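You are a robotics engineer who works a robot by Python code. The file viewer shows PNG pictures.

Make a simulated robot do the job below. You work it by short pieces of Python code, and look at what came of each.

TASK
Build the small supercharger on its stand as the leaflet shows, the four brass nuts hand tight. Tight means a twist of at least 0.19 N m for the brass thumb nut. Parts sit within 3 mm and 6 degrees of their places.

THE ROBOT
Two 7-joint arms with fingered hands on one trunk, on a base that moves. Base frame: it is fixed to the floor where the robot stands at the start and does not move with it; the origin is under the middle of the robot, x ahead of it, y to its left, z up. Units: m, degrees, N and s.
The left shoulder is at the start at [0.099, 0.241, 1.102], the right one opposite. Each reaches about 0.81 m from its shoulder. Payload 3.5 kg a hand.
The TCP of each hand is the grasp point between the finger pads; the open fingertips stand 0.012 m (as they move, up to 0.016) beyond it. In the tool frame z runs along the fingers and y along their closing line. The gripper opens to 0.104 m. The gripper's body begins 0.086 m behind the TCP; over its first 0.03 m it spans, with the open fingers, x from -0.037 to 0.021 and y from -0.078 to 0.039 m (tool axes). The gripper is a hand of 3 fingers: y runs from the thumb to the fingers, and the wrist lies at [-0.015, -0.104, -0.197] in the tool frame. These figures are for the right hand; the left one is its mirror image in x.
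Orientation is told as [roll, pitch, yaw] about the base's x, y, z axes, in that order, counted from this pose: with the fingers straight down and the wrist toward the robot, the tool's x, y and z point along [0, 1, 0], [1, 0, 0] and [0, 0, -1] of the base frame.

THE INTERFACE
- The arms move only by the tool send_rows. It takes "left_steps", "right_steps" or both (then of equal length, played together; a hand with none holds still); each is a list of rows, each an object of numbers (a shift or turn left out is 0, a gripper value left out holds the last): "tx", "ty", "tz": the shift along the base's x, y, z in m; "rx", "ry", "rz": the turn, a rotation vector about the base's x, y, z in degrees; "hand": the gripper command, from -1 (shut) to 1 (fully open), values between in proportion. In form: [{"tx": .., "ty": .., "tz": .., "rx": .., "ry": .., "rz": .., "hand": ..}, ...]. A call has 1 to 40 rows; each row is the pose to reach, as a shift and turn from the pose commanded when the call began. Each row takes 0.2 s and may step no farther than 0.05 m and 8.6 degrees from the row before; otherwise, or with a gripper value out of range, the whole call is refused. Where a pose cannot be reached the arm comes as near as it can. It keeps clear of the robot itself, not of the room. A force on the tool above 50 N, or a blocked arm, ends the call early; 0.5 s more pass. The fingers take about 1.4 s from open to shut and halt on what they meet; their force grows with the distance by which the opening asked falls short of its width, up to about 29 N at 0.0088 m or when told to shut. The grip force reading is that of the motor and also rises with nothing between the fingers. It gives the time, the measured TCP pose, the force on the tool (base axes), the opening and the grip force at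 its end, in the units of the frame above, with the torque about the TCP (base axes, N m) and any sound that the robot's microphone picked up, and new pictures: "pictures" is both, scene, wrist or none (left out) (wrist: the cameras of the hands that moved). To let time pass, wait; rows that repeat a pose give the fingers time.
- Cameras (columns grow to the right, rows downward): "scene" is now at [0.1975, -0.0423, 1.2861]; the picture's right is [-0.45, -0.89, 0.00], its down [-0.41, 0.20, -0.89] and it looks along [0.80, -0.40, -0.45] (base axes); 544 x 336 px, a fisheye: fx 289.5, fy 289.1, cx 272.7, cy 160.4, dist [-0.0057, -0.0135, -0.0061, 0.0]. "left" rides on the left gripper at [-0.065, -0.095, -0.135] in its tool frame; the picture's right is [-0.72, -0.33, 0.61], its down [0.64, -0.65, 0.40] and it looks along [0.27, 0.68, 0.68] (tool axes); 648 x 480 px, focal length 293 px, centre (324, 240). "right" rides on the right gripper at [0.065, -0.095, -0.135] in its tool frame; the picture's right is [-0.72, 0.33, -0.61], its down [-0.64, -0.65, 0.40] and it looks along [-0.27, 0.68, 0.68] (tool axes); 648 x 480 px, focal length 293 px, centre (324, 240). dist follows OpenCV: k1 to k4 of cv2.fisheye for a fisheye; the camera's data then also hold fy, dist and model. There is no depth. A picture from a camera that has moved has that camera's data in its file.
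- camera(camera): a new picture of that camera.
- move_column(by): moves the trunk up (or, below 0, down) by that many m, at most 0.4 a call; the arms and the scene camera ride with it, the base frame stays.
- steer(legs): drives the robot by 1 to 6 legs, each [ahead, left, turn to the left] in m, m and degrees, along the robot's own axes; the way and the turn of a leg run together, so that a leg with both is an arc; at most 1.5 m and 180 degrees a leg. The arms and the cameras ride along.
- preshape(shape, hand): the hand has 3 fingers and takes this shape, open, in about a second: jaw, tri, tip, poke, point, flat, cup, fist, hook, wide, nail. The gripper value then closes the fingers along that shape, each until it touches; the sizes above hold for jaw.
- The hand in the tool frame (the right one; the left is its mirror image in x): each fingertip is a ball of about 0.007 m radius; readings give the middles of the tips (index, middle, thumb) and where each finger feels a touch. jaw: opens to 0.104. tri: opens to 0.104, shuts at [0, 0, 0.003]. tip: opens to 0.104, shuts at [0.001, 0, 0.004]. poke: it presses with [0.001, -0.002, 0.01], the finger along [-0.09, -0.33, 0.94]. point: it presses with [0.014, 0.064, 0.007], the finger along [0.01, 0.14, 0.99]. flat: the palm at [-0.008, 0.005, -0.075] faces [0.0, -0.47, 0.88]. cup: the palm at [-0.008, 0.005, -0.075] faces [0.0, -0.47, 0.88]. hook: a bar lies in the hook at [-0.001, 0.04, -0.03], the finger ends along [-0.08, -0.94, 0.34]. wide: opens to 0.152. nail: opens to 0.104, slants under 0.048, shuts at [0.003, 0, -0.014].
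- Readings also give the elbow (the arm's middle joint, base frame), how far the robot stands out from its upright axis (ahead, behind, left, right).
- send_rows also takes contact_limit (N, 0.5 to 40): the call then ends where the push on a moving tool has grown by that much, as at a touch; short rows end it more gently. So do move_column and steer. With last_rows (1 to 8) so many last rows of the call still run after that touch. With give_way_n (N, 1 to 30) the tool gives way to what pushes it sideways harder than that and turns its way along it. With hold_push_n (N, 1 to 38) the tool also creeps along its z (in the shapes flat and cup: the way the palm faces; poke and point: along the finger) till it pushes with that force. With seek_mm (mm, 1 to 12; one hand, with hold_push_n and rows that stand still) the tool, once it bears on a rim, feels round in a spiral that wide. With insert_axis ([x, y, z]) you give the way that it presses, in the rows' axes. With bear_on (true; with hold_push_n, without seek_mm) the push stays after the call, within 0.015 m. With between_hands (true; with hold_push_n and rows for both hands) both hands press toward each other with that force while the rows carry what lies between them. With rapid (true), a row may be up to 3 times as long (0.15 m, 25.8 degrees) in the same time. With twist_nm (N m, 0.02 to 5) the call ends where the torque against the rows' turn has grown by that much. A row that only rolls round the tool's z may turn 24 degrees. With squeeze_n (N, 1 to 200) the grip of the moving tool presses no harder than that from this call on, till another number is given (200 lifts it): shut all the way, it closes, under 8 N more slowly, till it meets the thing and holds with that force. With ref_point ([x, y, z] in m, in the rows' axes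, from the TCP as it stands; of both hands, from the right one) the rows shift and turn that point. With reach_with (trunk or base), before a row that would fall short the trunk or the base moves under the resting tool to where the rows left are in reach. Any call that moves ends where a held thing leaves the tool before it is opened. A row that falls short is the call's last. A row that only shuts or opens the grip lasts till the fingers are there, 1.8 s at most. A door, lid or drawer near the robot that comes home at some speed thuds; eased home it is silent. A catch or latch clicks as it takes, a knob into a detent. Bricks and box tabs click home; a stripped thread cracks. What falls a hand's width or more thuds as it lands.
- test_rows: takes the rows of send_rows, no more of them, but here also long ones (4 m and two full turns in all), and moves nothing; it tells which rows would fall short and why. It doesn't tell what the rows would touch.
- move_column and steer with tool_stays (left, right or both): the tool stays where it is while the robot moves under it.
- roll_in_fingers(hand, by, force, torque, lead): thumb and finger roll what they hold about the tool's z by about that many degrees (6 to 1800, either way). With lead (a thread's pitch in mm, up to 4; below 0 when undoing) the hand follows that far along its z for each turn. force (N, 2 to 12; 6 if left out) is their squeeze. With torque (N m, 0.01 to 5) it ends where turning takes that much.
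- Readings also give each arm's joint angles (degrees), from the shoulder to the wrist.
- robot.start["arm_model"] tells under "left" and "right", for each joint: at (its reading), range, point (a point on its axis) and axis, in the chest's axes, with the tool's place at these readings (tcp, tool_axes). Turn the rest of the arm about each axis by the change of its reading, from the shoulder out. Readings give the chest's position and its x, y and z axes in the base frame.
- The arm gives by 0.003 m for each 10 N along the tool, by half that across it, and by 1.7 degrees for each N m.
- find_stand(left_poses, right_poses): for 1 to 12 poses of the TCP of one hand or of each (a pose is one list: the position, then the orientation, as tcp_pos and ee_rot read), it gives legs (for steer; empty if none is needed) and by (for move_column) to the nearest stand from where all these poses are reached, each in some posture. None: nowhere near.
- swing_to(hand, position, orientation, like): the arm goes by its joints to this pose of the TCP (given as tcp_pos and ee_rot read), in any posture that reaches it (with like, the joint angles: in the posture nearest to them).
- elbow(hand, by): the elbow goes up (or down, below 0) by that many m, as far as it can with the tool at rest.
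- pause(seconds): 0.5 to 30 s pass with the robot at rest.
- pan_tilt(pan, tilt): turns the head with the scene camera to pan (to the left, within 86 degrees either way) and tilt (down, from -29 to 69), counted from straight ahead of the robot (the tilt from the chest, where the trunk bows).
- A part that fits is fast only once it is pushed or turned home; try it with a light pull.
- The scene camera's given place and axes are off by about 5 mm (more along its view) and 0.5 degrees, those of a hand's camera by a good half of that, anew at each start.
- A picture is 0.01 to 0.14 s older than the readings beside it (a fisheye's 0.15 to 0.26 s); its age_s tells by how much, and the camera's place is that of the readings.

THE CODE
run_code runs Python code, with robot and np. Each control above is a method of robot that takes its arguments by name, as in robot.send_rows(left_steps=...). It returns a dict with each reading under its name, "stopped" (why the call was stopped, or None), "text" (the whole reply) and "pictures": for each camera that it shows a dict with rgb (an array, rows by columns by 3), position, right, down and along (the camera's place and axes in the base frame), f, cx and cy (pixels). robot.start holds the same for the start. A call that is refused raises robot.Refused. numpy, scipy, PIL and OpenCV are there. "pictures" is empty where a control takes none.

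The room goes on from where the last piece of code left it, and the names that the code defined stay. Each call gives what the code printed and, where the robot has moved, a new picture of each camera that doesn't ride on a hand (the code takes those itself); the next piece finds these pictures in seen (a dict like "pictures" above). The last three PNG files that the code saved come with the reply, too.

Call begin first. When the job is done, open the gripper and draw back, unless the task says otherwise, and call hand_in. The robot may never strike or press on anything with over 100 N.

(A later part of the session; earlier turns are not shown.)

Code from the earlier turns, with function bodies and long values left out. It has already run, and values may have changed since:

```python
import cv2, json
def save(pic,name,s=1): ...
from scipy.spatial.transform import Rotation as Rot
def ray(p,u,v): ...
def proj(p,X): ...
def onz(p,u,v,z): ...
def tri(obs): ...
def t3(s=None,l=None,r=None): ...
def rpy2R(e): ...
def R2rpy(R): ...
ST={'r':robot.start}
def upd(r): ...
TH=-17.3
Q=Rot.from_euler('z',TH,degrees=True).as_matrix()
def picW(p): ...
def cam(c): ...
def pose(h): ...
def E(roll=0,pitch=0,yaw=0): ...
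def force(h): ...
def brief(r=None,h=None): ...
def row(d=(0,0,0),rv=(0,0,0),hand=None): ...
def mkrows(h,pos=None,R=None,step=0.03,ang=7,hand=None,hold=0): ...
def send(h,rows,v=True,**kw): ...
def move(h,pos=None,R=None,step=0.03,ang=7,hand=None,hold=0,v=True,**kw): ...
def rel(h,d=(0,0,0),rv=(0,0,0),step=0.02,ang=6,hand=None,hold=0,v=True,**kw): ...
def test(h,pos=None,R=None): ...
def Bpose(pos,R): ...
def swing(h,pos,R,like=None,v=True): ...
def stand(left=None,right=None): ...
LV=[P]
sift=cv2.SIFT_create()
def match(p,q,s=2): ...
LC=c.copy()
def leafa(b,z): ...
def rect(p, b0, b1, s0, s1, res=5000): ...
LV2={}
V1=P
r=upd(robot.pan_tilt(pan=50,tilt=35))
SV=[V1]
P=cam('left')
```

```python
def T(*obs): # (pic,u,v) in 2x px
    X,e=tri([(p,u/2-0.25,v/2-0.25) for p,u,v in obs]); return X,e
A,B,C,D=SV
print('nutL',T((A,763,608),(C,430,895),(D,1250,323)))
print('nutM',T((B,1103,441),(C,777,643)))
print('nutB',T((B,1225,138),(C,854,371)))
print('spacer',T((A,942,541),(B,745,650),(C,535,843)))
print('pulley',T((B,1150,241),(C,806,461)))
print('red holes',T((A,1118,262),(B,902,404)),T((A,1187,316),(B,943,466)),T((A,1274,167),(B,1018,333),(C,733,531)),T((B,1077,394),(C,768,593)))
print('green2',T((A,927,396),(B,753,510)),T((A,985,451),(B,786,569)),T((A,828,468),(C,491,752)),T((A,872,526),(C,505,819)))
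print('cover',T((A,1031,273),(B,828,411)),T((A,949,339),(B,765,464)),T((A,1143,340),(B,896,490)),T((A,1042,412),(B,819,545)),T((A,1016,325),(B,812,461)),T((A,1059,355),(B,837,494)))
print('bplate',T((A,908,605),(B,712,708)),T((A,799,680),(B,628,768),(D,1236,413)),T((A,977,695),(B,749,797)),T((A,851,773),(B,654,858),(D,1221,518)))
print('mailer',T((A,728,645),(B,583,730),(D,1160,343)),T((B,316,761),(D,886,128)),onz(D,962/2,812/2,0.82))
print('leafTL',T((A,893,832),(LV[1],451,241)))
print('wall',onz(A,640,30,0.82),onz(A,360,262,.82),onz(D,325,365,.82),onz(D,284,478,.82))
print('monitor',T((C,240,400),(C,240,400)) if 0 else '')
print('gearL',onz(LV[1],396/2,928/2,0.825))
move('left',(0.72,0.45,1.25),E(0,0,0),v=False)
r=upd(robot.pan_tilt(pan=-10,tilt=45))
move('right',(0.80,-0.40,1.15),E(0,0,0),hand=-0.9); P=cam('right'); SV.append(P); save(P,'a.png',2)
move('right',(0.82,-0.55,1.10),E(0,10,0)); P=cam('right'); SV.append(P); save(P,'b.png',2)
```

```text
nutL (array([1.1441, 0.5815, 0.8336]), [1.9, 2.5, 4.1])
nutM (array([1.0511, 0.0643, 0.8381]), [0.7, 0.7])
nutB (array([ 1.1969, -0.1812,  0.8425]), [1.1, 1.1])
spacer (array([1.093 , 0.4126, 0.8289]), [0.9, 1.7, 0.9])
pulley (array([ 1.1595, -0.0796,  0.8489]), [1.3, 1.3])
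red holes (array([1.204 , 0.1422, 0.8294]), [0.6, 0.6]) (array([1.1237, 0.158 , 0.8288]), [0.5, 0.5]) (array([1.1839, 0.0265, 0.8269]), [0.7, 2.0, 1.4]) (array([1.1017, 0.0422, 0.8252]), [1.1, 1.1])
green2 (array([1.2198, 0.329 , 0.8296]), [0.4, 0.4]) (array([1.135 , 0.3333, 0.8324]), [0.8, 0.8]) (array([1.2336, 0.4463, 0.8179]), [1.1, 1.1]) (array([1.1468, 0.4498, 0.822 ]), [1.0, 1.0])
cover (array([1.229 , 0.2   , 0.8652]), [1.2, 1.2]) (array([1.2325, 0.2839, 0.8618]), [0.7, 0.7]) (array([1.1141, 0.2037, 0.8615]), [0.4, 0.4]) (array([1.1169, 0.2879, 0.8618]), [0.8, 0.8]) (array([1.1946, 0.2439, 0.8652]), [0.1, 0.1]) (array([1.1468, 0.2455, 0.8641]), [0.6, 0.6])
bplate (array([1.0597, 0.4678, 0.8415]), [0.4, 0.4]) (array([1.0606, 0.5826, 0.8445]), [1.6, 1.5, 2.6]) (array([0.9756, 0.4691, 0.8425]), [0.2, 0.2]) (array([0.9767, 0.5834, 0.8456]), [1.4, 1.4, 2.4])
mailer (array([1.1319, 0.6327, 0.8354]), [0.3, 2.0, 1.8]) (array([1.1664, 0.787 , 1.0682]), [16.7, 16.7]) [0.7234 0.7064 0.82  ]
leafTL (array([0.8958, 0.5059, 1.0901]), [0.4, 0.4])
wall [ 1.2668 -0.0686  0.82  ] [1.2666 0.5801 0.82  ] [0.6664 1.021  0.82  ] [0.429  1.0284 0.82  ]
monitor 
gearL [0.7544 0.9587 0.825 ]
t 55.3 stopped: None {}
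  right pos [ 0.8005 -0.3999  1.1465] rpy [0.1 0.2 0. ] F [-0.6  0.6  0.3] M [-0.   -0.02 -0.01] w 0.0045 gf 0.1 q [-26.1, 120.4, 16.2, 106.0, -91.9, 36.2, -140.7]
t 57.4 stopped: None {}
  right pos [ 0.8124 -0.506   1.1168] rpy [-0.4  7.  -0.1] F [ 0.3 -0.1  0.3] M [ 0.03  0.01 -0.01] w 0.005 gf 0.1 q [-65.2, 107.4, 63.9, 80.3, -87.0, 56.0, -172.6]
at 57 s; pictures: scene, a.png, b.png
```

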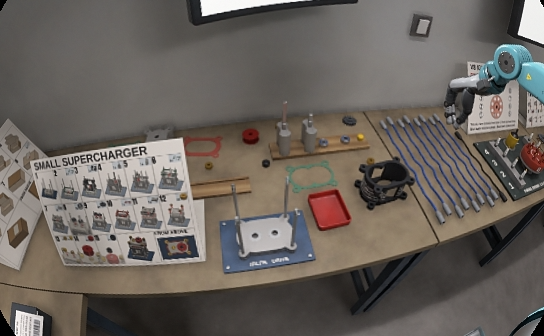

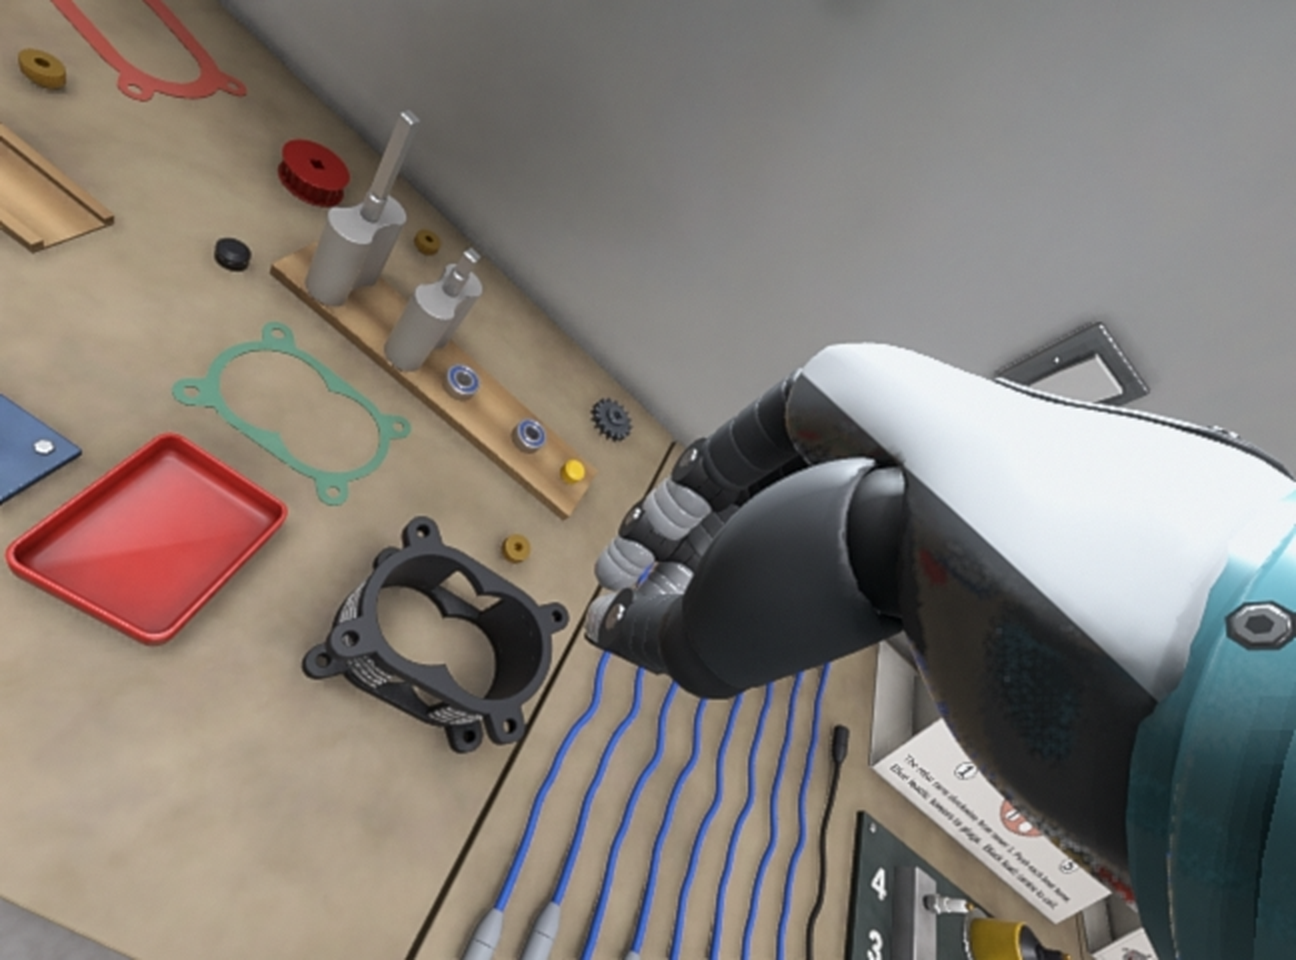

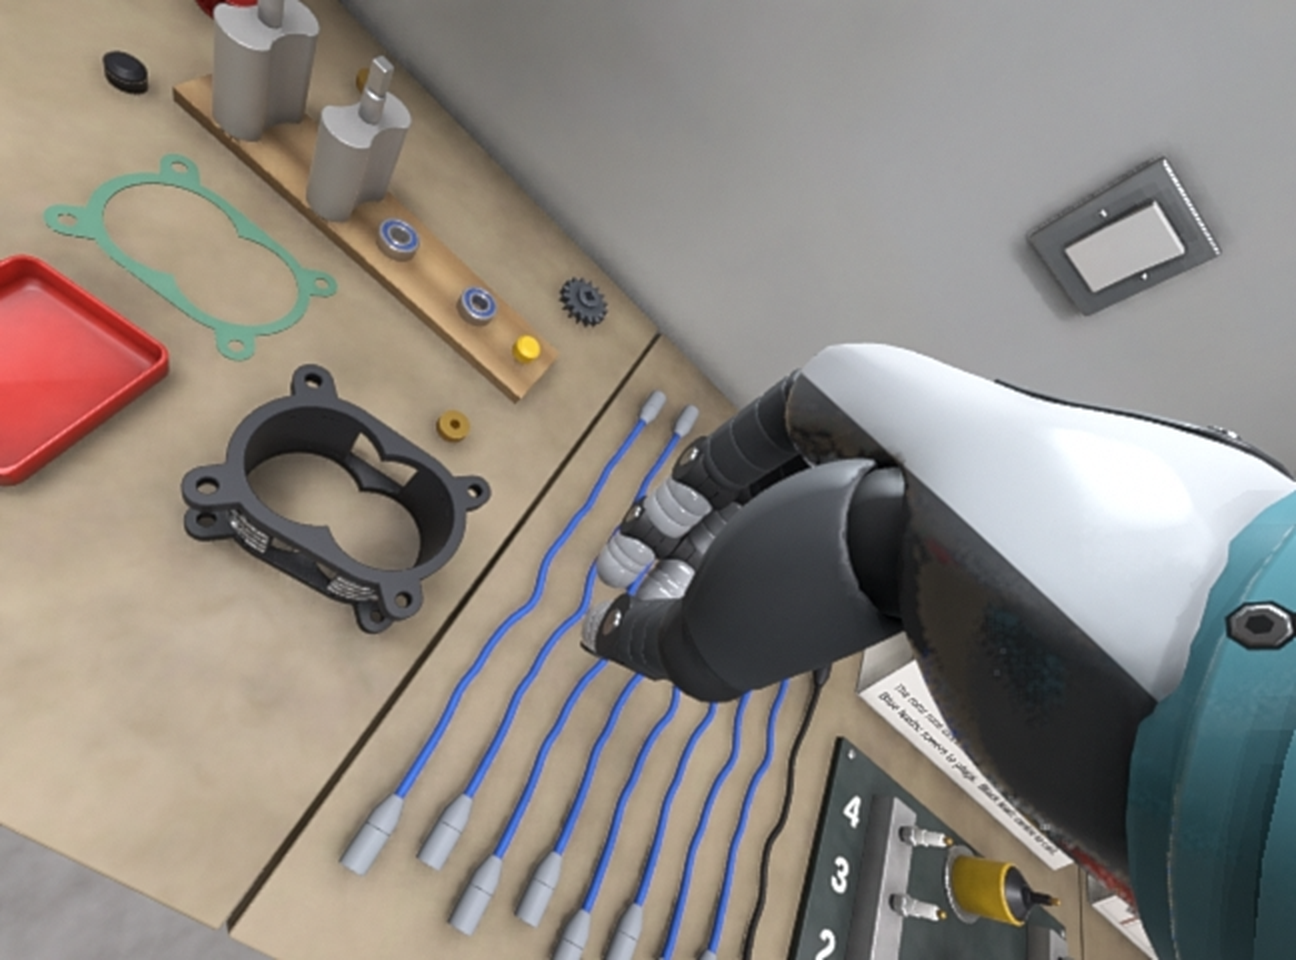

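```python
from scipy.optimize import least_squares
AM=robot.start['arm_model']
def rotm(ax,ang):
    ax=np.asarray(ax,float);ax=ax/np.linalg.norm(ax);K=np.array([[0,-ax[2],ax[1]],[ax[2],0,-ax[0]],[-ax[1],ax[0],0]])
    return np.eye(3)+np.sin(ang)*K+(1-np.cos(ang))*K@K
def fk_c(h,q):
    m=AM[h];R=np.eye(3);t=np.zeros(3);pts=[];axs=[]
    for i in range(7):
        p=np.array(m['point'][i]);pts.append(R@p+t);axs.append(R@np.array(m['axis'][i]))
        Ri=rotm(m['axis'][i],np.radians(q[i]-m['at'][i]));t=R@(p-Ri@p)+t;R=R@Ri
    return R@np.array(m['tcp'])+t,R@np.array(m['tool_axes']).T,np.array(pts),np.array(axs)
def chest():
    r=ST['r'];return Q.T@np.array(r['chest position']),Q.T@np.array(r['chest axes']).T
def fk(h,q,ch=None):
    c,Rc=ch or chest();p,R,pts,axs=fk_c(h,q);return c+Rc@p,Rc@R,c+pts@Rc.T,axs@Rc.T
def qnow(h): return np.array(ST['r'][h+'_joint angles'])
def base():
    x,y,hd=ST['r']['robot x, y, heading'];p=Q.T@np.array([x,y,0]);return np.array([p[0],p[1],hd-TH])
for h in('left','right'):
    p,R,pts,_=fk(h,qnow(h));print(p,pose(h)[0],Rot.from_matrix(R@pose(h)[1].T).as_rotvec(degrees=True),pts[3],Q.T@np.array(ST['r'][h+'_elbow']))
    p,R,pts,_=fk_c(h,np.zeros(7));print(pts,p,R)
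RNG=np.array(AM['left']['range'])
def ik(h,pos,R,q0,ch=None,margin=3,it=60):
    q=np.clip(np.array(q0,float),RNG[:,0]+margin,RNG[:,1]-margin);pos=np.array(pos,float);ch=ch or chest()
    for k in range(it):
        p,Rq,pts,axs=fk(h,q,ch)
        e=np.r_[pos-p,0.2*Rot.from_matrix(R@Rq.T).as_rotvec()]
        if np.linalg.norm(e)<2e-4:break
        J=np.r_[np.cross(axs,p-pts).T,0.2*axs.T]
        for _ in range(2):
            dq=np.degrees(J.T@np.linalg.solve(J@J.T+3e-4*np.eye(6),e))
            bad=((q>=RNG[:,1]-margin-1e-6)&(dq>0))|((q<=RNG[:,0]+margin+1e-6)&(dq<0))
            if not bad.any():break
            J=J.copy();J[:,bad]=0
        m=np.abs(dq).max()
        if m>15:dq*=15/m
        q=np.clip(q+dq,RNG[:,0]+margin,RNG[:,1]-margin)
    return q,np.linalg.norm(e)
rs=np.random.RandomState(0)
def iks(h,pos,R,ch=None,n=40):
    out=[]
    for i in range(n):
        q,e=ik(h,pos,R,rs.uniform(RNG[:,0],RNG[:,1]),ch)
        if e<1e-3:out.append(q)
    return out
def marg(q): return np.minimum(q-RNG[:,0],RNG[:,1]-q).min()
print(base())
for q in sorted(iks('right',(0.78,-0.2,1.1),E()),key=lambda q:-marg(q))[:14]: print(q.round(),round(marg(q)),fk('right',q)[2][3])
```

```text
[0.7197 0.4493 1.2482] [0.72   0.451  1.2477] [-0.0987 -0.1522  0.0207] [0.3748 0.5409 1.3242] [0.3763 0.542  1.3252]
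[[ 0.02    0.1735  0.    ]
 [ 0.02    0.2405  0.    ]
 [ 0.02    0.2405 -0.0905]
 [ 0.0487  0.2405 -0.3016]
 [ 0.02    0.2405 -0.3908]
 [ 0.02    0.2405 -0.5801]
 [ 0.0199  0.2404 -0.6351]] [-0.0153  0.2254 -0.8005] [[ 0.      0.7987 -0.6017]
 [ 1.     -0.     -0.0001]
 [-0.0001 -0.6017 -0.7987]]
[ 0.8116 -0.507   1.1169] [ 0.8124 -0.506   1.1168] [-0.0559  0.0516 -0.0493] [ 0.4527 -0.521   1.3429] [ 0.4519 -0.5184  1.3444]
[[ 0.02   -0.1735  0.    ]
 [ 0.02   -0.2405  0.    ]
 [ 0.02   -0.2405 -0.0905]
 [ 0.0487 -0.2404 -0.3016]
 [ 0.0199 -0.2405 -0.3907]
 [ 0.02   -0.2405 -0.5801]
 [ 0.02   -0.2405 -0.6351]] [-0.0153 -0.2255 -0.8005] [[-0.0003  0.7986 -0.6018]
 [ 1.      0.0003 -0.    ]
 [ 0.0001 -0.6018 -0.7986]]
[0.3063 0.0026 0.    ]
[  76.   51.  -73.  121. -131.   84. -113.] 23 [ 0.5443 -0.4595  1.2599]
[ 111.   50. -114.  121. -124.   65.  -98.] 23 [ 0.5489 -0.4549  1.3666]
[ 53.  42. -44. 121.  39. -98.  53.] 17 [ 0.5379 -0.426   1.1752]
[  50.   39.  -39.  121. -144.  100. -131.] 15 [ 0.5362 -0.4151  1.1595]
[  49.   37.  -38.  121. -145.  101. -132.] 14 [ 0.5356 -0.4102  1.1534]
[  48.   37.  -36.  121.   34. -102.   47.] 13 [ 0.5352 -0.4069  1.1494]
[  47.   36.  -35.  121. -146.  103. -134.] 12 [ 0.5347 -0.4029  1.1448]
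[  44.   31.  -30.  121.   30. -106.   41.] 9 [ 0.5324 -0.3841  1.1262]
[  43.   30.  -29.  121.   29. -106.   40.] 9 [ 0.5318 -0.3798  1.1224]
[  42.   29.  -28.  121.   28. -107.   39.] 8 [ 0.5313 -0.3756  1.1189]
[-51. 140.  42. 121.  59. -51.  93.] 7 [ 0.5496 -0.4216  1.4381]
[  38.   20.  -19.  121.   19. -111.   28.] 4 [ 0.5268 -0.3333  1.0917]
[ 34. -20.   8. 121. 160. 111. 162.] 3 [ 0.5116 -0.1424  1.0822]
[ -63.  132.   58.  121. -123.   61.  -95.] 3 [ 0.5493 -0.4478  1.3883]
at 57 s; pictures: none, as the robot has not moved
```

```python
move('right',(0.76,-0.42,1.28),E(0,0,0))
q,e=ik('right',(0.74,-0.42,1.25),E(),qnow('left'));print(q,e)
swing('right',(0.74,-0.42,1.25),E(),like=q)
r=upd(robot.pan_tilt(pan=0,tilt=69)); save(r['pictures']['scene'],'a.png',2); SD=picW(r['pictures']['scene'])
print(r['stands out'],SD['position'])
```

```text
t 59.3 stopped: None {}
  right pos [ 0.7603 -0.4207  1.2809] rpy [-0.  -0.1 -0.4] F [ 1.   0.4 -0.2] M [ 0.01 -0.02 -0.02] w 0.005 gf 0.0 q [-34.4, 103.2, 61.1, 103.7, -90.0, 75.5, -153.6]
[ 85.0223  82.576  -54.4899 111.2234  81.5762 -83.1304  27.4511] 3.1270023982456284e-05
t 63.9 stopped: None {}
  right pos [ 0.7399 -0.4201  1.2497] rpy [ 0.1  0.1 -0. ] F [ 0.5 -0.   0. ] M [ 0.    0.03 -0.01] w 0.0051 gf 0.0 q [76.0, 81.6, -45.0, 110.9, 80.5, -84.3, 27.0]
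[0.489, 0.24, 0.602, 0.602] [0.3953 0.0004 1.4418]
at 65 s; pictures: scene, a.png
```

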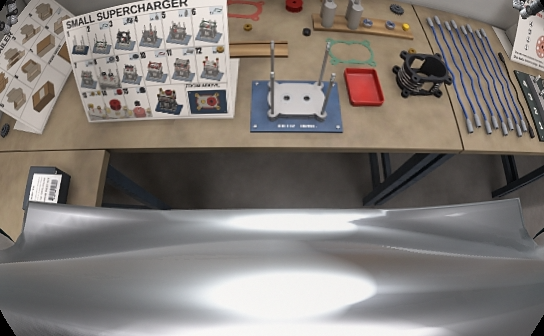

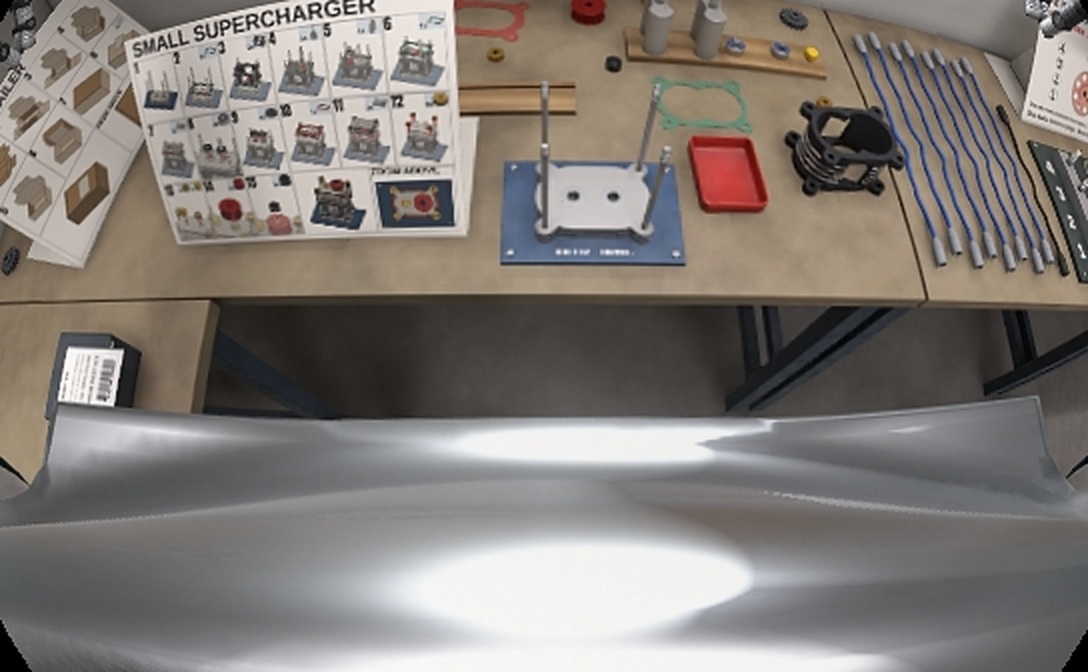

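```python
Rr=E(0,0,110)
print(ik('right',(0.58,-0.40,1.15),Rr,qnow('right')))
print(test('right',(0.58,-0.40,1.15),Rr))
move('right',(0.58,-0.40,1.15),Rr)
P=cam('right'); save(P,'a.png',2); BV=[P]
```

```text
(array([ 66.558 ,  93.3427, -58.4124, 108.8201, 130.1609, -95.704 , -90.6487]), np.float64(0.000173738350086231))
every row is in reach
right fingertips at the last pose, as now bent (base frame): [[0.428, -0.545, 1.146], [0.445, -0.544, 1.146], [0.435, -0.565, 1.147]]
t 68.8 stopped: None {}
  right pos [ 0.5797 -0.4018  1.1501] rpy [  0.   0. 110.] F [ 0.1 -0.7  0.6] M [0. 0. 0.] w 0.0051 gf 0.2 q [63.5, 93.7, -55.5, 108.8, 130.4, -95.7, -91.0]
at 69 s; pictures: scene, a.png
```

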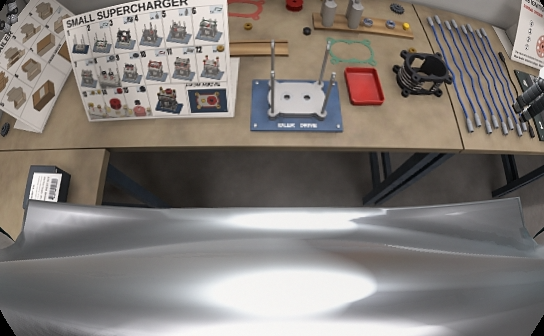

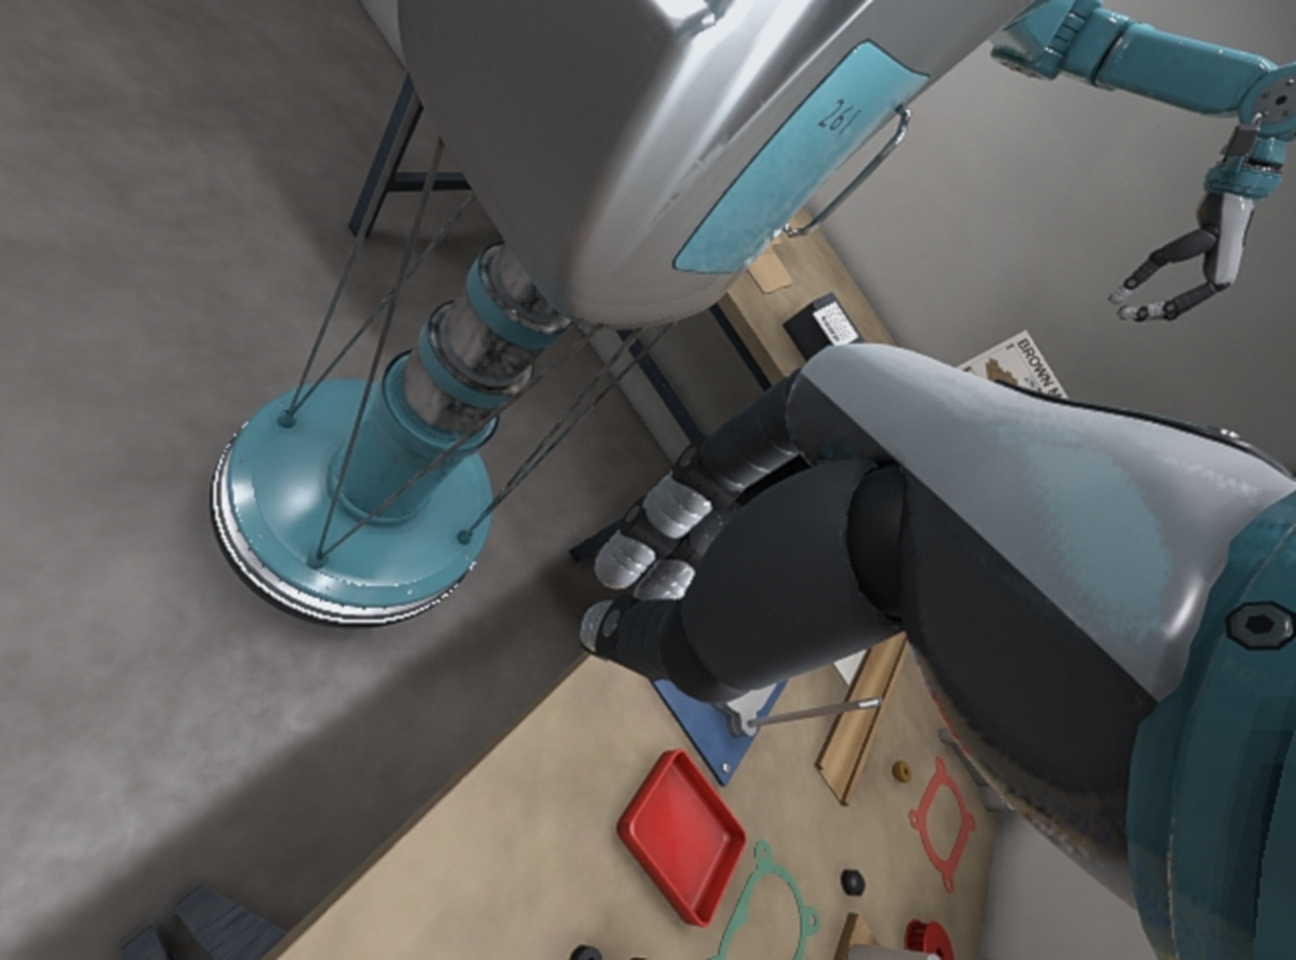

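```python
def onb(p,u,v,b):
    o,d=ray(p,u,v); return o+d*(b-o[1])/d[1]
move('right',(0.60,-0.42,1.0),E(0,0,100))
P=cam('right'); save(P,'a.png',1.5); BV.append(P)
for uv in[(560,310),(640,328),(720,300),(790,235),(910,110),(680,325),(600,328)]:
    print(uv,onb(BV[0],uv[0]/2,uv[1]/2,0.0)-[0.306,0,0])
move('right',(0.62,-0.40,1.15),E(0,0,30))
```

```text
t 70.5 stopped: None {}
  right pos [ 0.5975 -0.4178  0.9999] rpy [  0.    0.2 100. ] F [-0.2 -0.5 -0.2] M [0.01 0.   0.  ] w 0.0051 gf 0.0 q [49.4, 89.3, -68.2, 100.1, 124.5, -71.9, -102.1]
(560, 310) [0.0405 0.     0.8479]
(640, 328) [0.1192 0.     0.9253]
(720, 300) [0.1528 0.     1.0191]
(790, 235) [0.1505 0.     1.1058]
(910, 110) [0.1403 0.     1.2227]
(680, 325) [0.1451 0.     0.9676]
(600, 328) [0.0884 0.     0.8811]
t 73.3 stopped: None {}
  right pos [ 0.6216 -0.3996  1.15  ] rpy [ 0.  -0.2 29.9] F [-0.2 -0.6  0.5] M [ 0.01  0.01 -0.03] w 0.0051 gf 0.2 q [52.1, 116.1, -54.1, 129.5, 112.9, -41.6, -18.1]
at 73 s; pictures: scene, a.png
```

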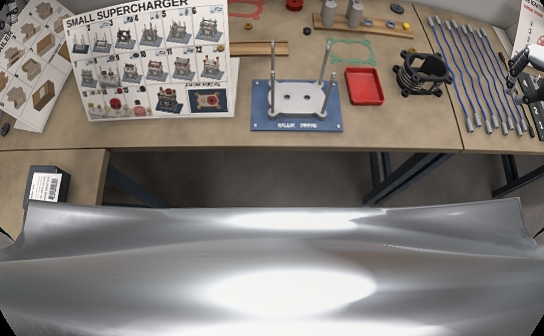

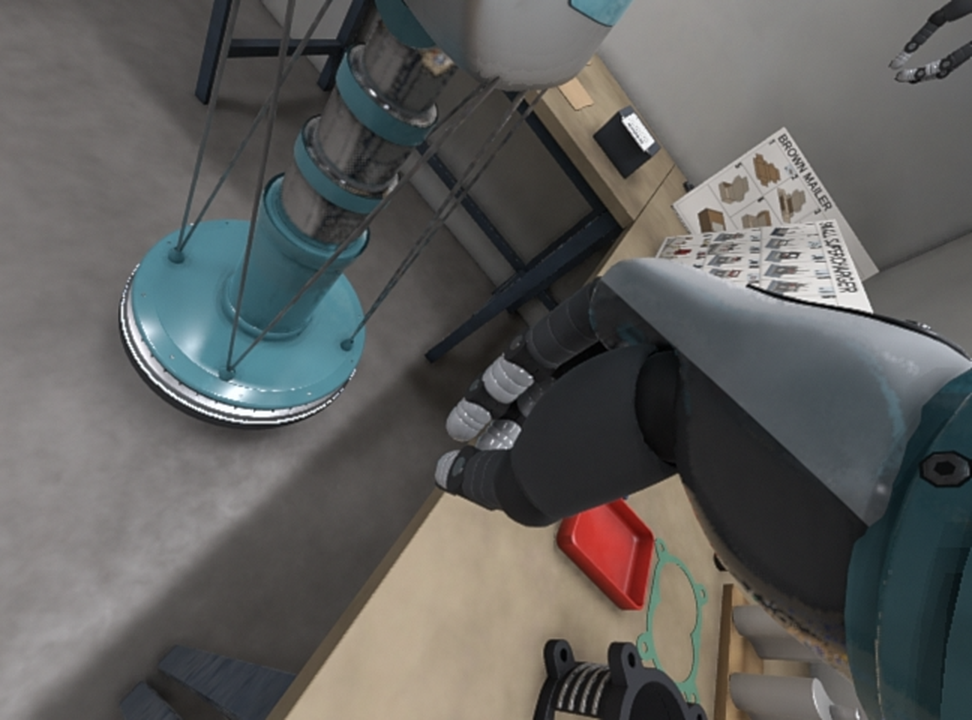

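```python
ZT=0.828
def quadpts(p0,p1,p2,s=0.012):
    p0,p1,p2=map(np.array,(p0,p1,p2));n=max(2,int(np.linalg.norm(p1-p0)/s));m=max(2,int(np.linalg.norm(p2-p0)/s))
    u,v=np.meshgrid(np.linspace(0,1,n),np.linspace(0,1,m));return p0+u.reshape(-1,1)*(p1-p0)+v.reshape(-1,1)*(p2-p0)
def linepts(p0,p1,s=0.006):
    p0,p1=np.array(p0,float),np.array(p1,float);return p0+np.linspace(0,1,max(2,int(np.linalg.norm(p1-p0)/s)))[:,None]*(p1-p0)
from scipy.spatial import cKDTree
OBS={}
def setobs(n,p): OBS[n]=cKDTree(np.asarray(p,float))
setobs('leaf',np.r_[quadpts((0.733,0.082,0.828),(0.743,0.512,0.828),(0.886,0.078,1.094)),quadpts((0.92,0.10,0.828),(0.93,0.49,0.828),(0.886,0.10,1.094))])
setobs('mailer',quadpts((0.723,0.706,0.828),(1.137,0.630,0.828),(0.751,0.858,1.094)))
setobs('studs',np.concatenate([linepts((a,b,0.85),(a,b,1.012)) for a in(0.733,0.817) for b in(-0.003,-0.119)]))
setobs('rotors',np.r_[linepts((1.085,-0.172,0.84),(1.085,-0.172,1.0)),linepts((1.085,-0.252,0.84),(1.085,-0.252,0.95))])
setobs('box',quadpts((0.48,0.52,0.91),(0.64,0.52,0.91),(0.48,0.70,0.91)))
setobs('housing',quadpts((0.81,-0.36,0.905),(0.94,-0.36,0.905),(0.81,-0.51,0.905)))
def armsph(h,q,ch=None,opn=0.03):
    p,R,pts,_=fk(h,q,ch);s=1 if h=='right' else -1
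    T=lambda v:p+R@np.array([v[0]*s,v[1],v[2]])
    S=[]
    for nm,a,b,r in(('up',pts[1],pts[3],0.06),('fore',pts[3],pts[5],0.047),('wrist',pts[5],T((-0.012,-0.045,-0.125)),0.042),('palm',T((-0.008,-0.02,-0.10)),T((-0.005,0.015,-0.09)),0.028),
                    ('cam',T((0.065,-0.095,-0.135)),T((0.03,-0.095,-0.15)),0.025),('fing',T((0,0.025+opn*0.4,-0.07)),T((0,opn+0.005,0)),0.014),('thumb',T((0,-0.045,-0.07)),T((0,-opn-0.005,0)),0.014)):
        for x in linepts(a,b,0.015):S.append((nm,x,r))
    return S
def clear(h,q,ch=None,opn=0.03,skip=(),parts=None):
    S=[s for s in armsph(h,q,ch,opn) if parts is None or s[0] in parts];X=np.array([s[1] for s in S]);r=np.array([s[2] for s in S]);out=[]
    for n,t in OBS.items():
        if n in skip:continue
        d=t.query(X)[0]-r;i=d.argmin();out.append((round(float(d[i]),3),n,S[i][0]))
    for n,d in(('wall',1.262-X[:,0]-r),('lwall',1.02-X[:,1]-r),('table',np.where(((X[:,0]>0.6)|(X[:,1]>0.38))&np.array([s[0] not in('fing','thumb') for s in S]),X[:,2]-r-ZT,1))):
        i=d.argmin();out.append((round(float(d[i]),3),n,S[i][0]))
    return sorted(out)
def chk(h,pos=None,R=None,opn=0.03,skip=(),q=None,frm=None):
    p0,R0_=frm or pose(h);q=qnow(h) if q is None else q;pos=p0 if pos is None else np.array(pos,float);R=R0_ if R is None else R
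    rv=Rot.from_matrix(R@R0_.T).as_rotvec();n=max(2,int(np.linalg.norm(pos-p0)/0.025),int(np.linalg.norm(rv)/0.12));w=(9,);em=0
    for t in np.linspace(0,1,n+1)[1:]:
        q,e=ik(h,p0+t*(pos-p0),Rot.from_rotvec(rv*t).as_matrix()@R0_,q,margin=0.5);em=max(em,e)
        w=min(w,clear(h,q,opn=opn,skip=skip)[0])
    return w,round(float(em),4),q.round()
def smove(h,pos=None,R=None,minc=0.015,opn=0.03,skip=(),**kw):
    w,e,q=chk(h,pos,R,opn,skip)
    if w[0]<minc or e>0.004: raise RuntimeError(f'not moved: {w} {e} {q}')
    return move(h,pos,R,**kw)
r=upd(robot.steer(legs=[[-0.1,0,0]]));print(base())
move('left',(0.60,0.55,1.2),E(),v=False)
CV={'left':[],'right':[]}
def calview(h,pos,R):
    try:
        smove(h,pos,R,minc=0.03,hold=2,v=False)
        p=cam(h);CV[h].append(p);print('ok',pos,qnow(h))
    except RuntimeError as e: print(pos,e)
smove('right',(0.64,-0.1,1.15),E(0,0,20))
for pos,e in[((0.66,0.05,1.12),(0,0,20)),((0.68,0.12,1.05),(0,0,10)),((0.68,0.18,1.02),(0,-15,-10)),((0.68,0.16,1.05),(20,-20,20)),((0.70,0.12,1.10),(0,-10,55)),((0.70,0.12,1.15),(0,10,70)),((0.72,0.16,1.13),(-15,15,35)),((0.66,0.14,1.12),(25,0,-10)),((0.62,0.1,1.12),(0,-35,20)),((0.66,0.1,1.15),(0,0,20))]:
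    calview('right',pos,E(*e))
def sheet(ps,name,cols=3,s=0.7):
    ims=[cv2.resize(np.asarray(p['rgb'] if isinstance(p,dict) else p).astype(np.uint8),None,fx=s,fy=s,interpolation=cv2.INTER_AREA if s<1 else cv2.INTER_CUBIC) for p in ps]
    H=max(i.shape[0] for i in ims);W=max(i.shape[1] for i in ims)
    ims=[np.pad(i,((0,H-i.shape[0]),(0,W-i.shape[1]),(0,0))) for i in ims]
    while len(ims)%cols:ims.append(ims[0]*0)
    save(np.vstack([np.hstack(ims[i:i+cols]) for i in range(0,len(ims),cols)]),name)
sheet(CV['right'],'a.png',4,0.5)
```

```text
[ 0.2058 -0.0024  0.3   ]
t 78.8 stopped: None {}
  right pos [ 0.645  -0.1009  1.15  ] rpy [-0.2  0.1 20.4] F [ 0.3 -0.  -0.7] M [-0.   -0.03  0.  ] w 0.0051 gf 0.1 q [65.6, 32.7, -50.9, 124.0, 49.7, -99.6, 49.0]
ok (0.66, 0.05, 1.12) [ 71.8   8.4 -66.6 104.   38.7 -96.3  58.9]
ok (0.68, 0.12, 1.05) [ 73.1  -5.  -79.8  82.6  32.6 -87.8  72.3]
(0.68, 0.18, 1.02) not moved: (0.106, 'leaf', 'fing') 0.0087 [ 69. -22. -90.  64.  14. -92.  96.]
ok (0.68, 0.16, 1.05) [ 66.4   7.  -85.   95.   13.1 -56.6  84.4]
ok (0.7, 0.12, 1.1) [ 90.9  10.6 -94.5  87.9  63.2 -42.9  34.3]
ok (0.7, 0.12, 1.15) [ 98.2  -5.3 -88.3  56.9  97.3 -67.1  -8. ]
(0.72, 0.16, 1.13) not moved: (0.125, 'leaf', 'fing') 0.0118 [ 97. -22. -90.  43.  71. -76.  26.]
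ok (0.66, 0.14, 1.12) [ 98.2   0.5 -98.1  97.6  49.3 -75.1 124.8]
ok (0.62, 0.1, 1.12) [ 103.4   -1.4 -116.1  120.6   17.   -90.9  119.6]
ok (0.66, 0.1, 1.15) [ 110.3    2.7 -100.8   94.9   68.8  -68.6   80.1]
at 93 s; pictures: scene, a.png
```

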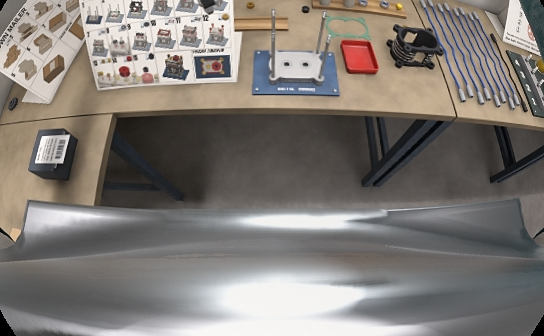

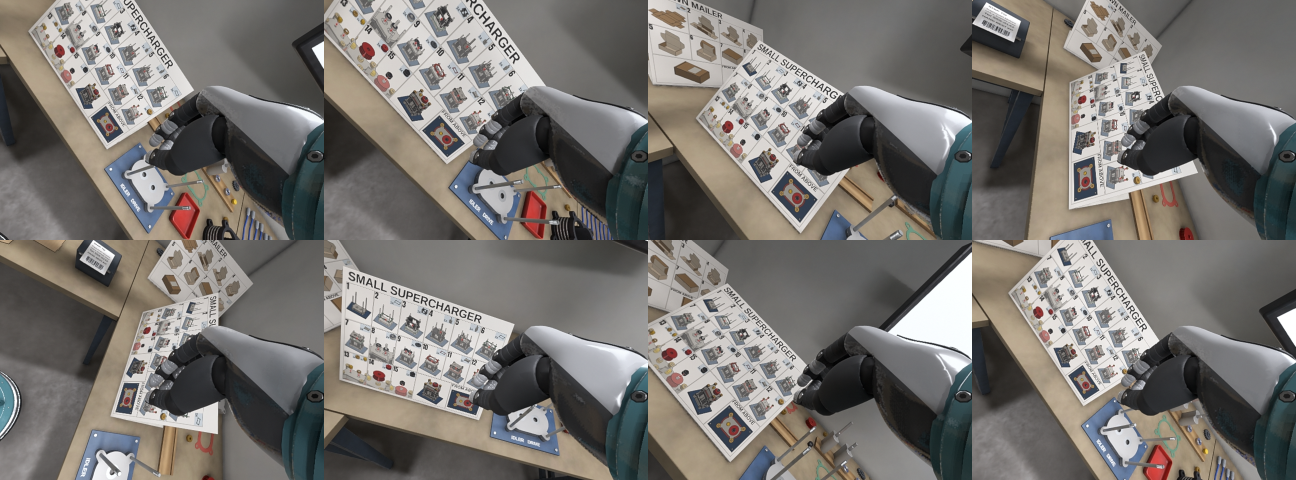

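```python
smove('right',(0.62,-0.35,1.15),E(0,0,10),v=False)
for pos,e in[((0.68,0.48,1.08),(0,0,-20)),((0.70,0.45,1.0),(0,0,-10)),((0.68,0.42,1.02),(0,-15,10)),((0.68,0.42,1.05),(-20,-20,-20)),((0.70,0.45,1.10),(0,-10,-55)),((0.70,0.42,1.15),(0,10,-70)),((0.72,0.42,1.13),(15,15,-35)),((0.66,0.42,1.12),(-25,0,10)),((0.62,0.45,1.08),(0,-35,-20)),((0.68,0.45,1.05),(0,0,30)),((0.66,0.5,1.15),(0,0,-20))]:
    calview('left',pos,E(*e))
smove('left',(0.55,0.62,1.2),E(0,0,0),v=False)
CV['scene']=[]
for pn,tl in[(0,45),(30,40),(50,30),(20,60),(-10,25),(0,45)]:
    upd(robot.pan_tilt(pan=pn,tilt=tl));upd(robot.pause(seconds=0.5));CV['scene'].append(cam('scene'))
sheet(CV['left'],'a.png',4,0.5)
```

```text
ok (0.68, 0.48, 1.08) [ 60.7  81.6 -58.7  89.6  95.5 -53.4 -17.1]
ok (0.7, 0.45, 1.0) [ 54.6  74.9 -63.2  91.   76.9 -42.2   5.9]
ok (0.68, 0.42, 1.02) [ 43.1  82.1 -60.9 117.4  22.6 -46.2  73.8]
ok (0.68, 0.42, 1.05) [ 42.4  82.7 -56.5  86.7 147.7 -34.8 -55.4]
ok (0.7, 0.45, 1.1) [ 64.   69.7 -53.6  68.5 119.5 -71.9 -65.6]
ok (0.7, 0.42, 1.15) [ 83.5  58.3 -61.9  66.3 101.3 -93.3 -61.1]
ok (0.72, 0.42, 1.13) [ 80.4  63.6 -65.5  89.1  76.8 -78.  -18.3]
ok (0.66, 0.42, 1.12) [ 62.3  90.8 -62.7 106.3  93.2 -42.9  32. ]
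ok (0.62, 0.45, 1.08) [ 119.5  111.7 -132.6  112.   142.8  -15.1  -72.3]
(0.68, 0.45, 1.05) not moved: (0.124, 'leaf', 'fing') 0.0355 [-37. 146. -17. 106. 164.  10.   5.]
ok (0.66, 0.5, 1.15) [ 88.7  86.1 -77.7  90.5 100.5 -62.1 -18. ]
at 128 s; pictures: scene, a.png
```

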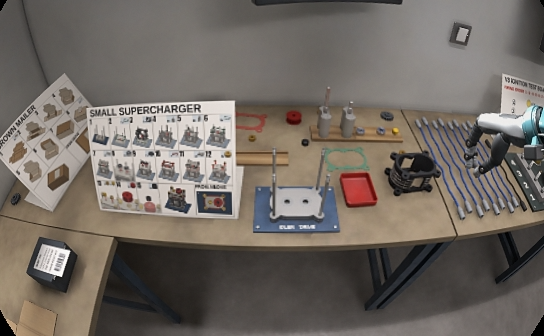

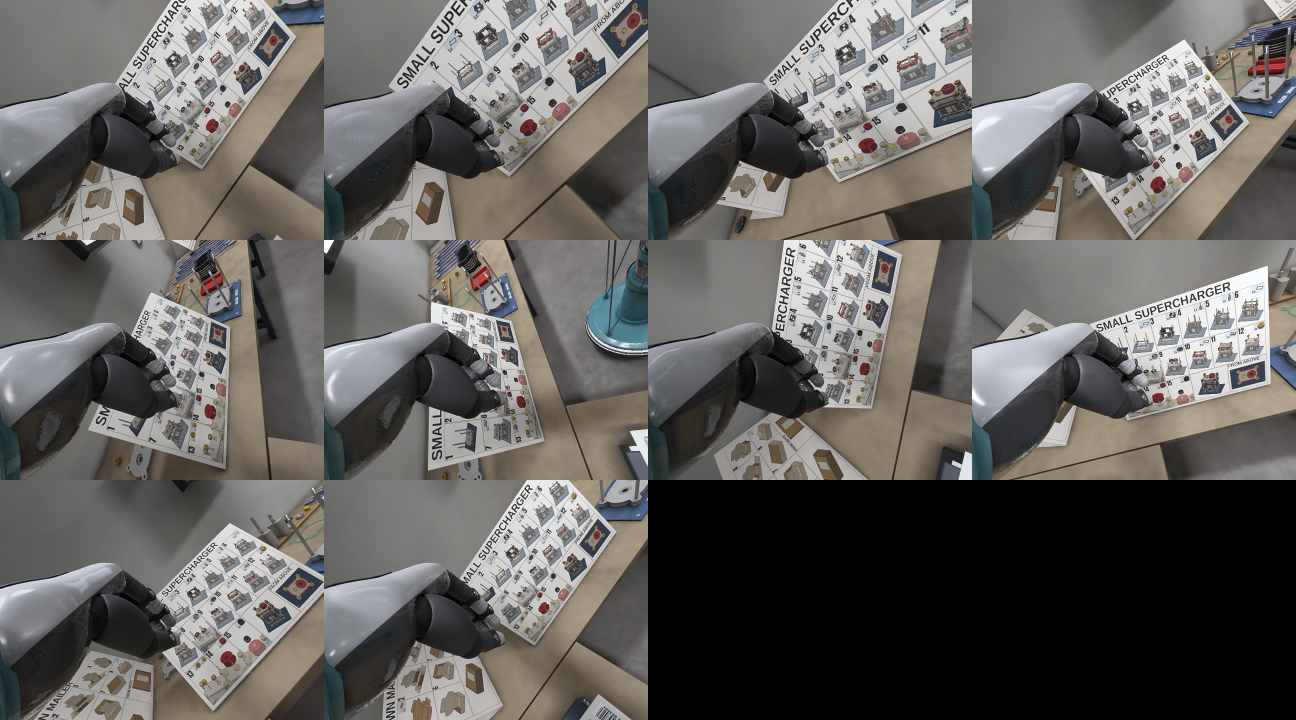

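```python
RES=2000
def rgrid(res=RES):
    B,Sg=np.meshgrid(np.arange(0.53,0.06,-1/res),np.arange(0.32,0.0,-1/res))
    Z=0.82+Sg*np.cos(np.arctan(LC[2]));return np.stack([leafa(B,Z),B,Z],-1)
G=rgrid()
def rg(p):
    uv=proj(p,G).astype(np.float32)
    return cv2.cvtColor(cv2.remap(np.asarray(p['rgb']).astype(np.uint8),uv[...,0],uv[...,1],cv2.INTER_CUBIC),cv2.COLOR_RGB2GRAY),uv
views=[(c,p) for c in CV for p in CV[c]]
RG=[rg(p) for c,p in views]
KP=[sift.detectAndCompute(g,None) for g,uv in RG]
def bil(uv,pts): return cv2.remap(uv,pts[:,0:1].astype(np.float32),pts[:,1:2].astype(np.float32),cv2.INTER_LINEAR)[:,0]
PM=[]
for i in range(len(views)):
    for j in range(i+1,len(views)):
        m=[x for x,y in cv2.BFMatcher().knnMatch(KP[i][1],KP[j][1],k=2) if x.distance<0.75*y.distance]
        if len(m)<15:continue
        a=np.array([KP[i][0][x.queryIdx].pt for x in m]);b=np.array([KP[j][0][x.trainIdx].pt for x in m])
        k=np.linalg.norm(a-b,axis=1)<40;a=a[k];b=b[k]
        if len(a)<15:continue
        H,inl=cv2.findHomography(a,b,cv2.RANSAC,1.5);k=inl[:,0]>0
        if k.sum()<15:continue
        a=a[k];b=b[k];s=rs.permutation(len(a))[:40]
        PM.append((i,j,bil(RG[i][1],a[s]),bil(RG[j][1],b[s])))
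print(len(PM))
def corr(p,x):
    q=dict(p);Rc=np.stack([p['right'],p['down'],p['along']],1)
    q['position']=p['position']+Rc@x[:3];R2=Rc@Rot.from_rotvec(x[3:6]).as_matrix()
    q['right'],q['down'],q['along']=R2.T
    return q
def rays(p,uv):
    uv=np.asarray(uv,float)
    x=(uv[:,0]-p['cx'])/p['f'];y=(uv[:,1]-p['cy'])/p.get('fy',p['f'])
    if p.get('model')=='fisheye':
        td=np.hypot(x,y);k=p['dist'];t=td.copy()
        for i in range(8):t=td/(1+k[0]*t**2+k[1]*t**4+k[2]*t**6)
        s=np.sin(t)/td;d=np.c_[x*s,y*s,np.cos(t)]
    else:d=np.c_[x,y,np.ones(len(x))]
    d=d@np.stack([p['right'],p['down'],p['along']]);return d/np.linalg.norm(d,axis=1)[:,None]
CI={'left':0,'right':1,'scene':2}
def resf(x,per=False):
    pl=x[18:21];n=np.array([1,-pl[1],-pl[2]]);c0=pl[0]-0.3*pl[1]-0.82*pl[2]
    ps=[corr(p,x[6*CI[c]:6*CI[c]+6]) for c,p in views];out=[]
    for i,j,a,b in PM:
        X=[]
        for p,uv in((ps[i],a),(ps[j],b)):
            d=rays(p,uv);o=p['position'];X.append(o+d*((c0-n@o)/(d@n))[:,None])
        w=0.5 if 'scene' in(views[i][0],views[j][0]) else 1
        out.append(((X[0]-X[1])*1000*w))
    if per:return out
    return np.r_[np.concatenate(out).ravel(),x[:18]*np.tile([300,300,300,150,150,150],3)]
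x0=np.r_[np.zeros(18),LC]
print('before',resf(x0).std())
sol=least_squares(resf,x0,loss='soft_l1',x_scale=0.001)
print('after',resf(sol.x).std())
for c in CI:print(c,sol.x[6*CI[c]:6*CI[c]+3]*1000,np.degrees(sol.x[6*CI[c]+3:6*CI[c]+6]))
print(sol.x[18:])
o=resf(sol.x,True)
for v in range(len(views)):
    e=[ (r.mean(0) if i==v else -r.mean(0)) for (i,j,a,b),r in zip(PM,o) if v in(i,j)]
    print(v,views[v][0],len(e),np.mean(e,0).round(2) if e else None)
```

```text
276
before 2.4801606665347014
after 0.7237957670017856
left [-0.072   0.2674  7.0621] [-0.1185 -0.2887  0.2744]
right [ 0.3197  0.2627 -2.0244] [ 0.2054  0.2961 -0.1244]
scene [ 1.3969  0.8713 14.4285] [-0.2399  0.0485  0.0747]
[0.7412 0.0173 0.5724]
0 left 23 [ 0.   -0.58  0.02]
1 left 23 [-0.56 -0.43 -0.96]
2 left 23 [0.59 0.51 1.01]
3 left 23 [ 0.46 -0.46  0.82]
4 left 23 [0.04 0.36 0.05]
5 left 23 [-0.38  0.1  -0.66]
6 left 23 [0.4  1.15 0.67]
7 left 23 [-0.2  -0.63 -0.33]
8 left 23 [-0.42  0.38 -0.75]
9 left 23 [ 0.56 -0.11  0.98]
10 right 23 [-0.07  0.22 -0.13]
11 right 23 [ 0.23 -0.11  0.4 ]
12 right 23 [-0.13 -0.78 -0.2 ]
13 right 23 [-0.36  1.28 -0.67]
14 right 23 [ 0.05 -0.26  0.09]
15 right 23 [-0.23 -0.24 -0.39]
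16 right 23 [-0.32 -0.1  -0.55]
17 right 23 [ 0.42 -0.05  0.73]
18 scene 23 [ 0.08 -0.17  0.14]
19 scene 23 [-0.03  0.19 -0.05]
20 scene 23 [-0.15 -0.08 -0.27]
21 scene 23 [0.05 0.08 0.08]
22 scene 23 [-0.09 -0.13 -0.16]
23 scene 23 [ 0.08 -0.14  0.14]
at 128 s; pictures: none, as the robot has not moved
```

```python
CAL={c:sol.x[6*CI[c]:6*CI[c]+6].copy() for c in CI}
def cam(c): 
    p=corr(picW(robot.camera(camera=c)['pictures'][c]),CAL[c]); p['name']=c
    if c!='scene': p['tool']=pose(c)
    return p
SV=[corr(p,CAL['left' if i<4 else 'right']) for i,p in enumerate(SV)]
def ortho(p,z,ac,bc,ha=0.08,hb=0.1,res=4000,grid=0.02,marks=(),gain=1.0):
    A,B=np.meshgrid(np.arange(ac+ha,ac-ha+1e-9,-1/res),np.arange(bc+hb,bc-hb+1e-9,-1/res),indexing='ij')
    uv=proj(p,np.stack([A,B,A*0+z],-1)).astype(np.float32)
    im=cv2.remap(np.asarray(p['rgb']).astype(np.uint8),uv[...,0],uv[...,1],cv2.INTER_CUBIC)
    if gain!=1: im=(255*(im/255.)**(1/gain)).astype(np.uint8)
    if grid:
        for a in np.arange(np.ceil((ac-ha)/grid)*grid,ac+ha,grid):
            y=int(round((ac+ha-a)*res));cv2.line(im,(0,y),(10,y),(255,255,0),1);cv2.putText(im,f'{a*1000:.0f}',(12,y+4),0,0.4,(255,255,0),1)
            for b in np.arange(np.ceil((bc-hb)/grid)*grid,bc+hb,grid):
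                x=int(round((bc+hb-b)*res));cv2.circle(im,(x,y),1,(255,255,0),-1)
        for b in np.arange(np.ceil((bc-hb)/grid)*grid,bc+hb,grid):
            x=int(round((bc+hb-b)*res));cv2.line(im,(x,0),(x,10),(255,255,0),1);cv2.putText(im,f'{b*1000:.0f}',(x-14,22),0,0.4,(255,255,0),1)
    for m in marks:
        x=(bc+hb-m[1])*res;y=(ac+ha-m[0])*res
        cv2.circle(im,(int(x*16),int(y*16)),int((m[2] if len(m)>2 else 0.0005)*res*16),(255,0,255),1,cv2.LINE_AA,4)
    return im
r=upd(robot.steer(legs=[[0.17,0,0]]));print(base())
SS=[]
for pos,e in[((0.80,-0.19,1.08),(0,0,30)),((0.76,-0.05,1.06),(0,0,70)),((0.82,-0.10,1.07),(0,10,0)),((0.93,-0.30,1.0),(0,0,20)),((0.92,-0.28,0.98),(0,0,70))]:
    try:
        smove('right',pos,E(*e),hold=2,opn=0.005);SS.append(cam('right'))
    except RuntimeError as e: print(e)
sheet(SS,'a.png',2,1)
```

```text
[ 0.3678 -0.0018  0.4   ]
t 131.4 stopped: None {}
  right pos [ 0.7984 -0.1912  1.0797] rpy [ 0.2 -0.1 30.1] F [ 0.4 -0.3  0.1] M [-0.02  0.   -0.02] w 0.0051 gf 0.0 q [106.9, 61.4, -112.0, 127.4, 62.4, -49.4, 47.2]
t 133.1 stopped: None {}
  right pos [ 0.7609 -0.0488  1.058 ] rpy [-0.3  0.2 69.6] F [-0.  -0.2 -0.7] M [-0.02 -0.01  0.03] w 0.0051 gf 0.0 q [104.5, 38.1, -112.9, 119.0, 79.7, -35.9, 15.8]
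t 135.7 stopped: None {}
  right pos [ 0.8217 -0.1008  1.0733] rpy [0.3 9.9 0.1] F [-0.5  0.2 -0.2] M [ 0.    0.   -0.04] w 0.0051 gf 0.1 q [105.4, 32.1, -108.4, 113.8, 66.6, -71.7, 87.6]
t 137.9 stopped: None {}
  right pos [ 0.9286 -0.2987  0.9984] rpy [-0.3 -0.1 20.1] F [0.2 0.1 0.4] M [-0.01  0.03  0.  ] w 0.0051 gf 0.0 q [96.8, 53.9, -116.5, 89.1, 75.5, -31.2, 25.7]
t 140.0 stopped: None {}
  right pos [ 0.9207 -0.2809  0.9826] rpy [-0.1 -0.3 70.3] F [-0.3  0.4  0. ] M [ 0.01  0.   -0.03] w 0.0051 gf 0.1 q [81.3, 45.3, -94.5, 61.6, 124.5, -55.8, -69.3]
at 140 s; pictures: scene, a.png
```

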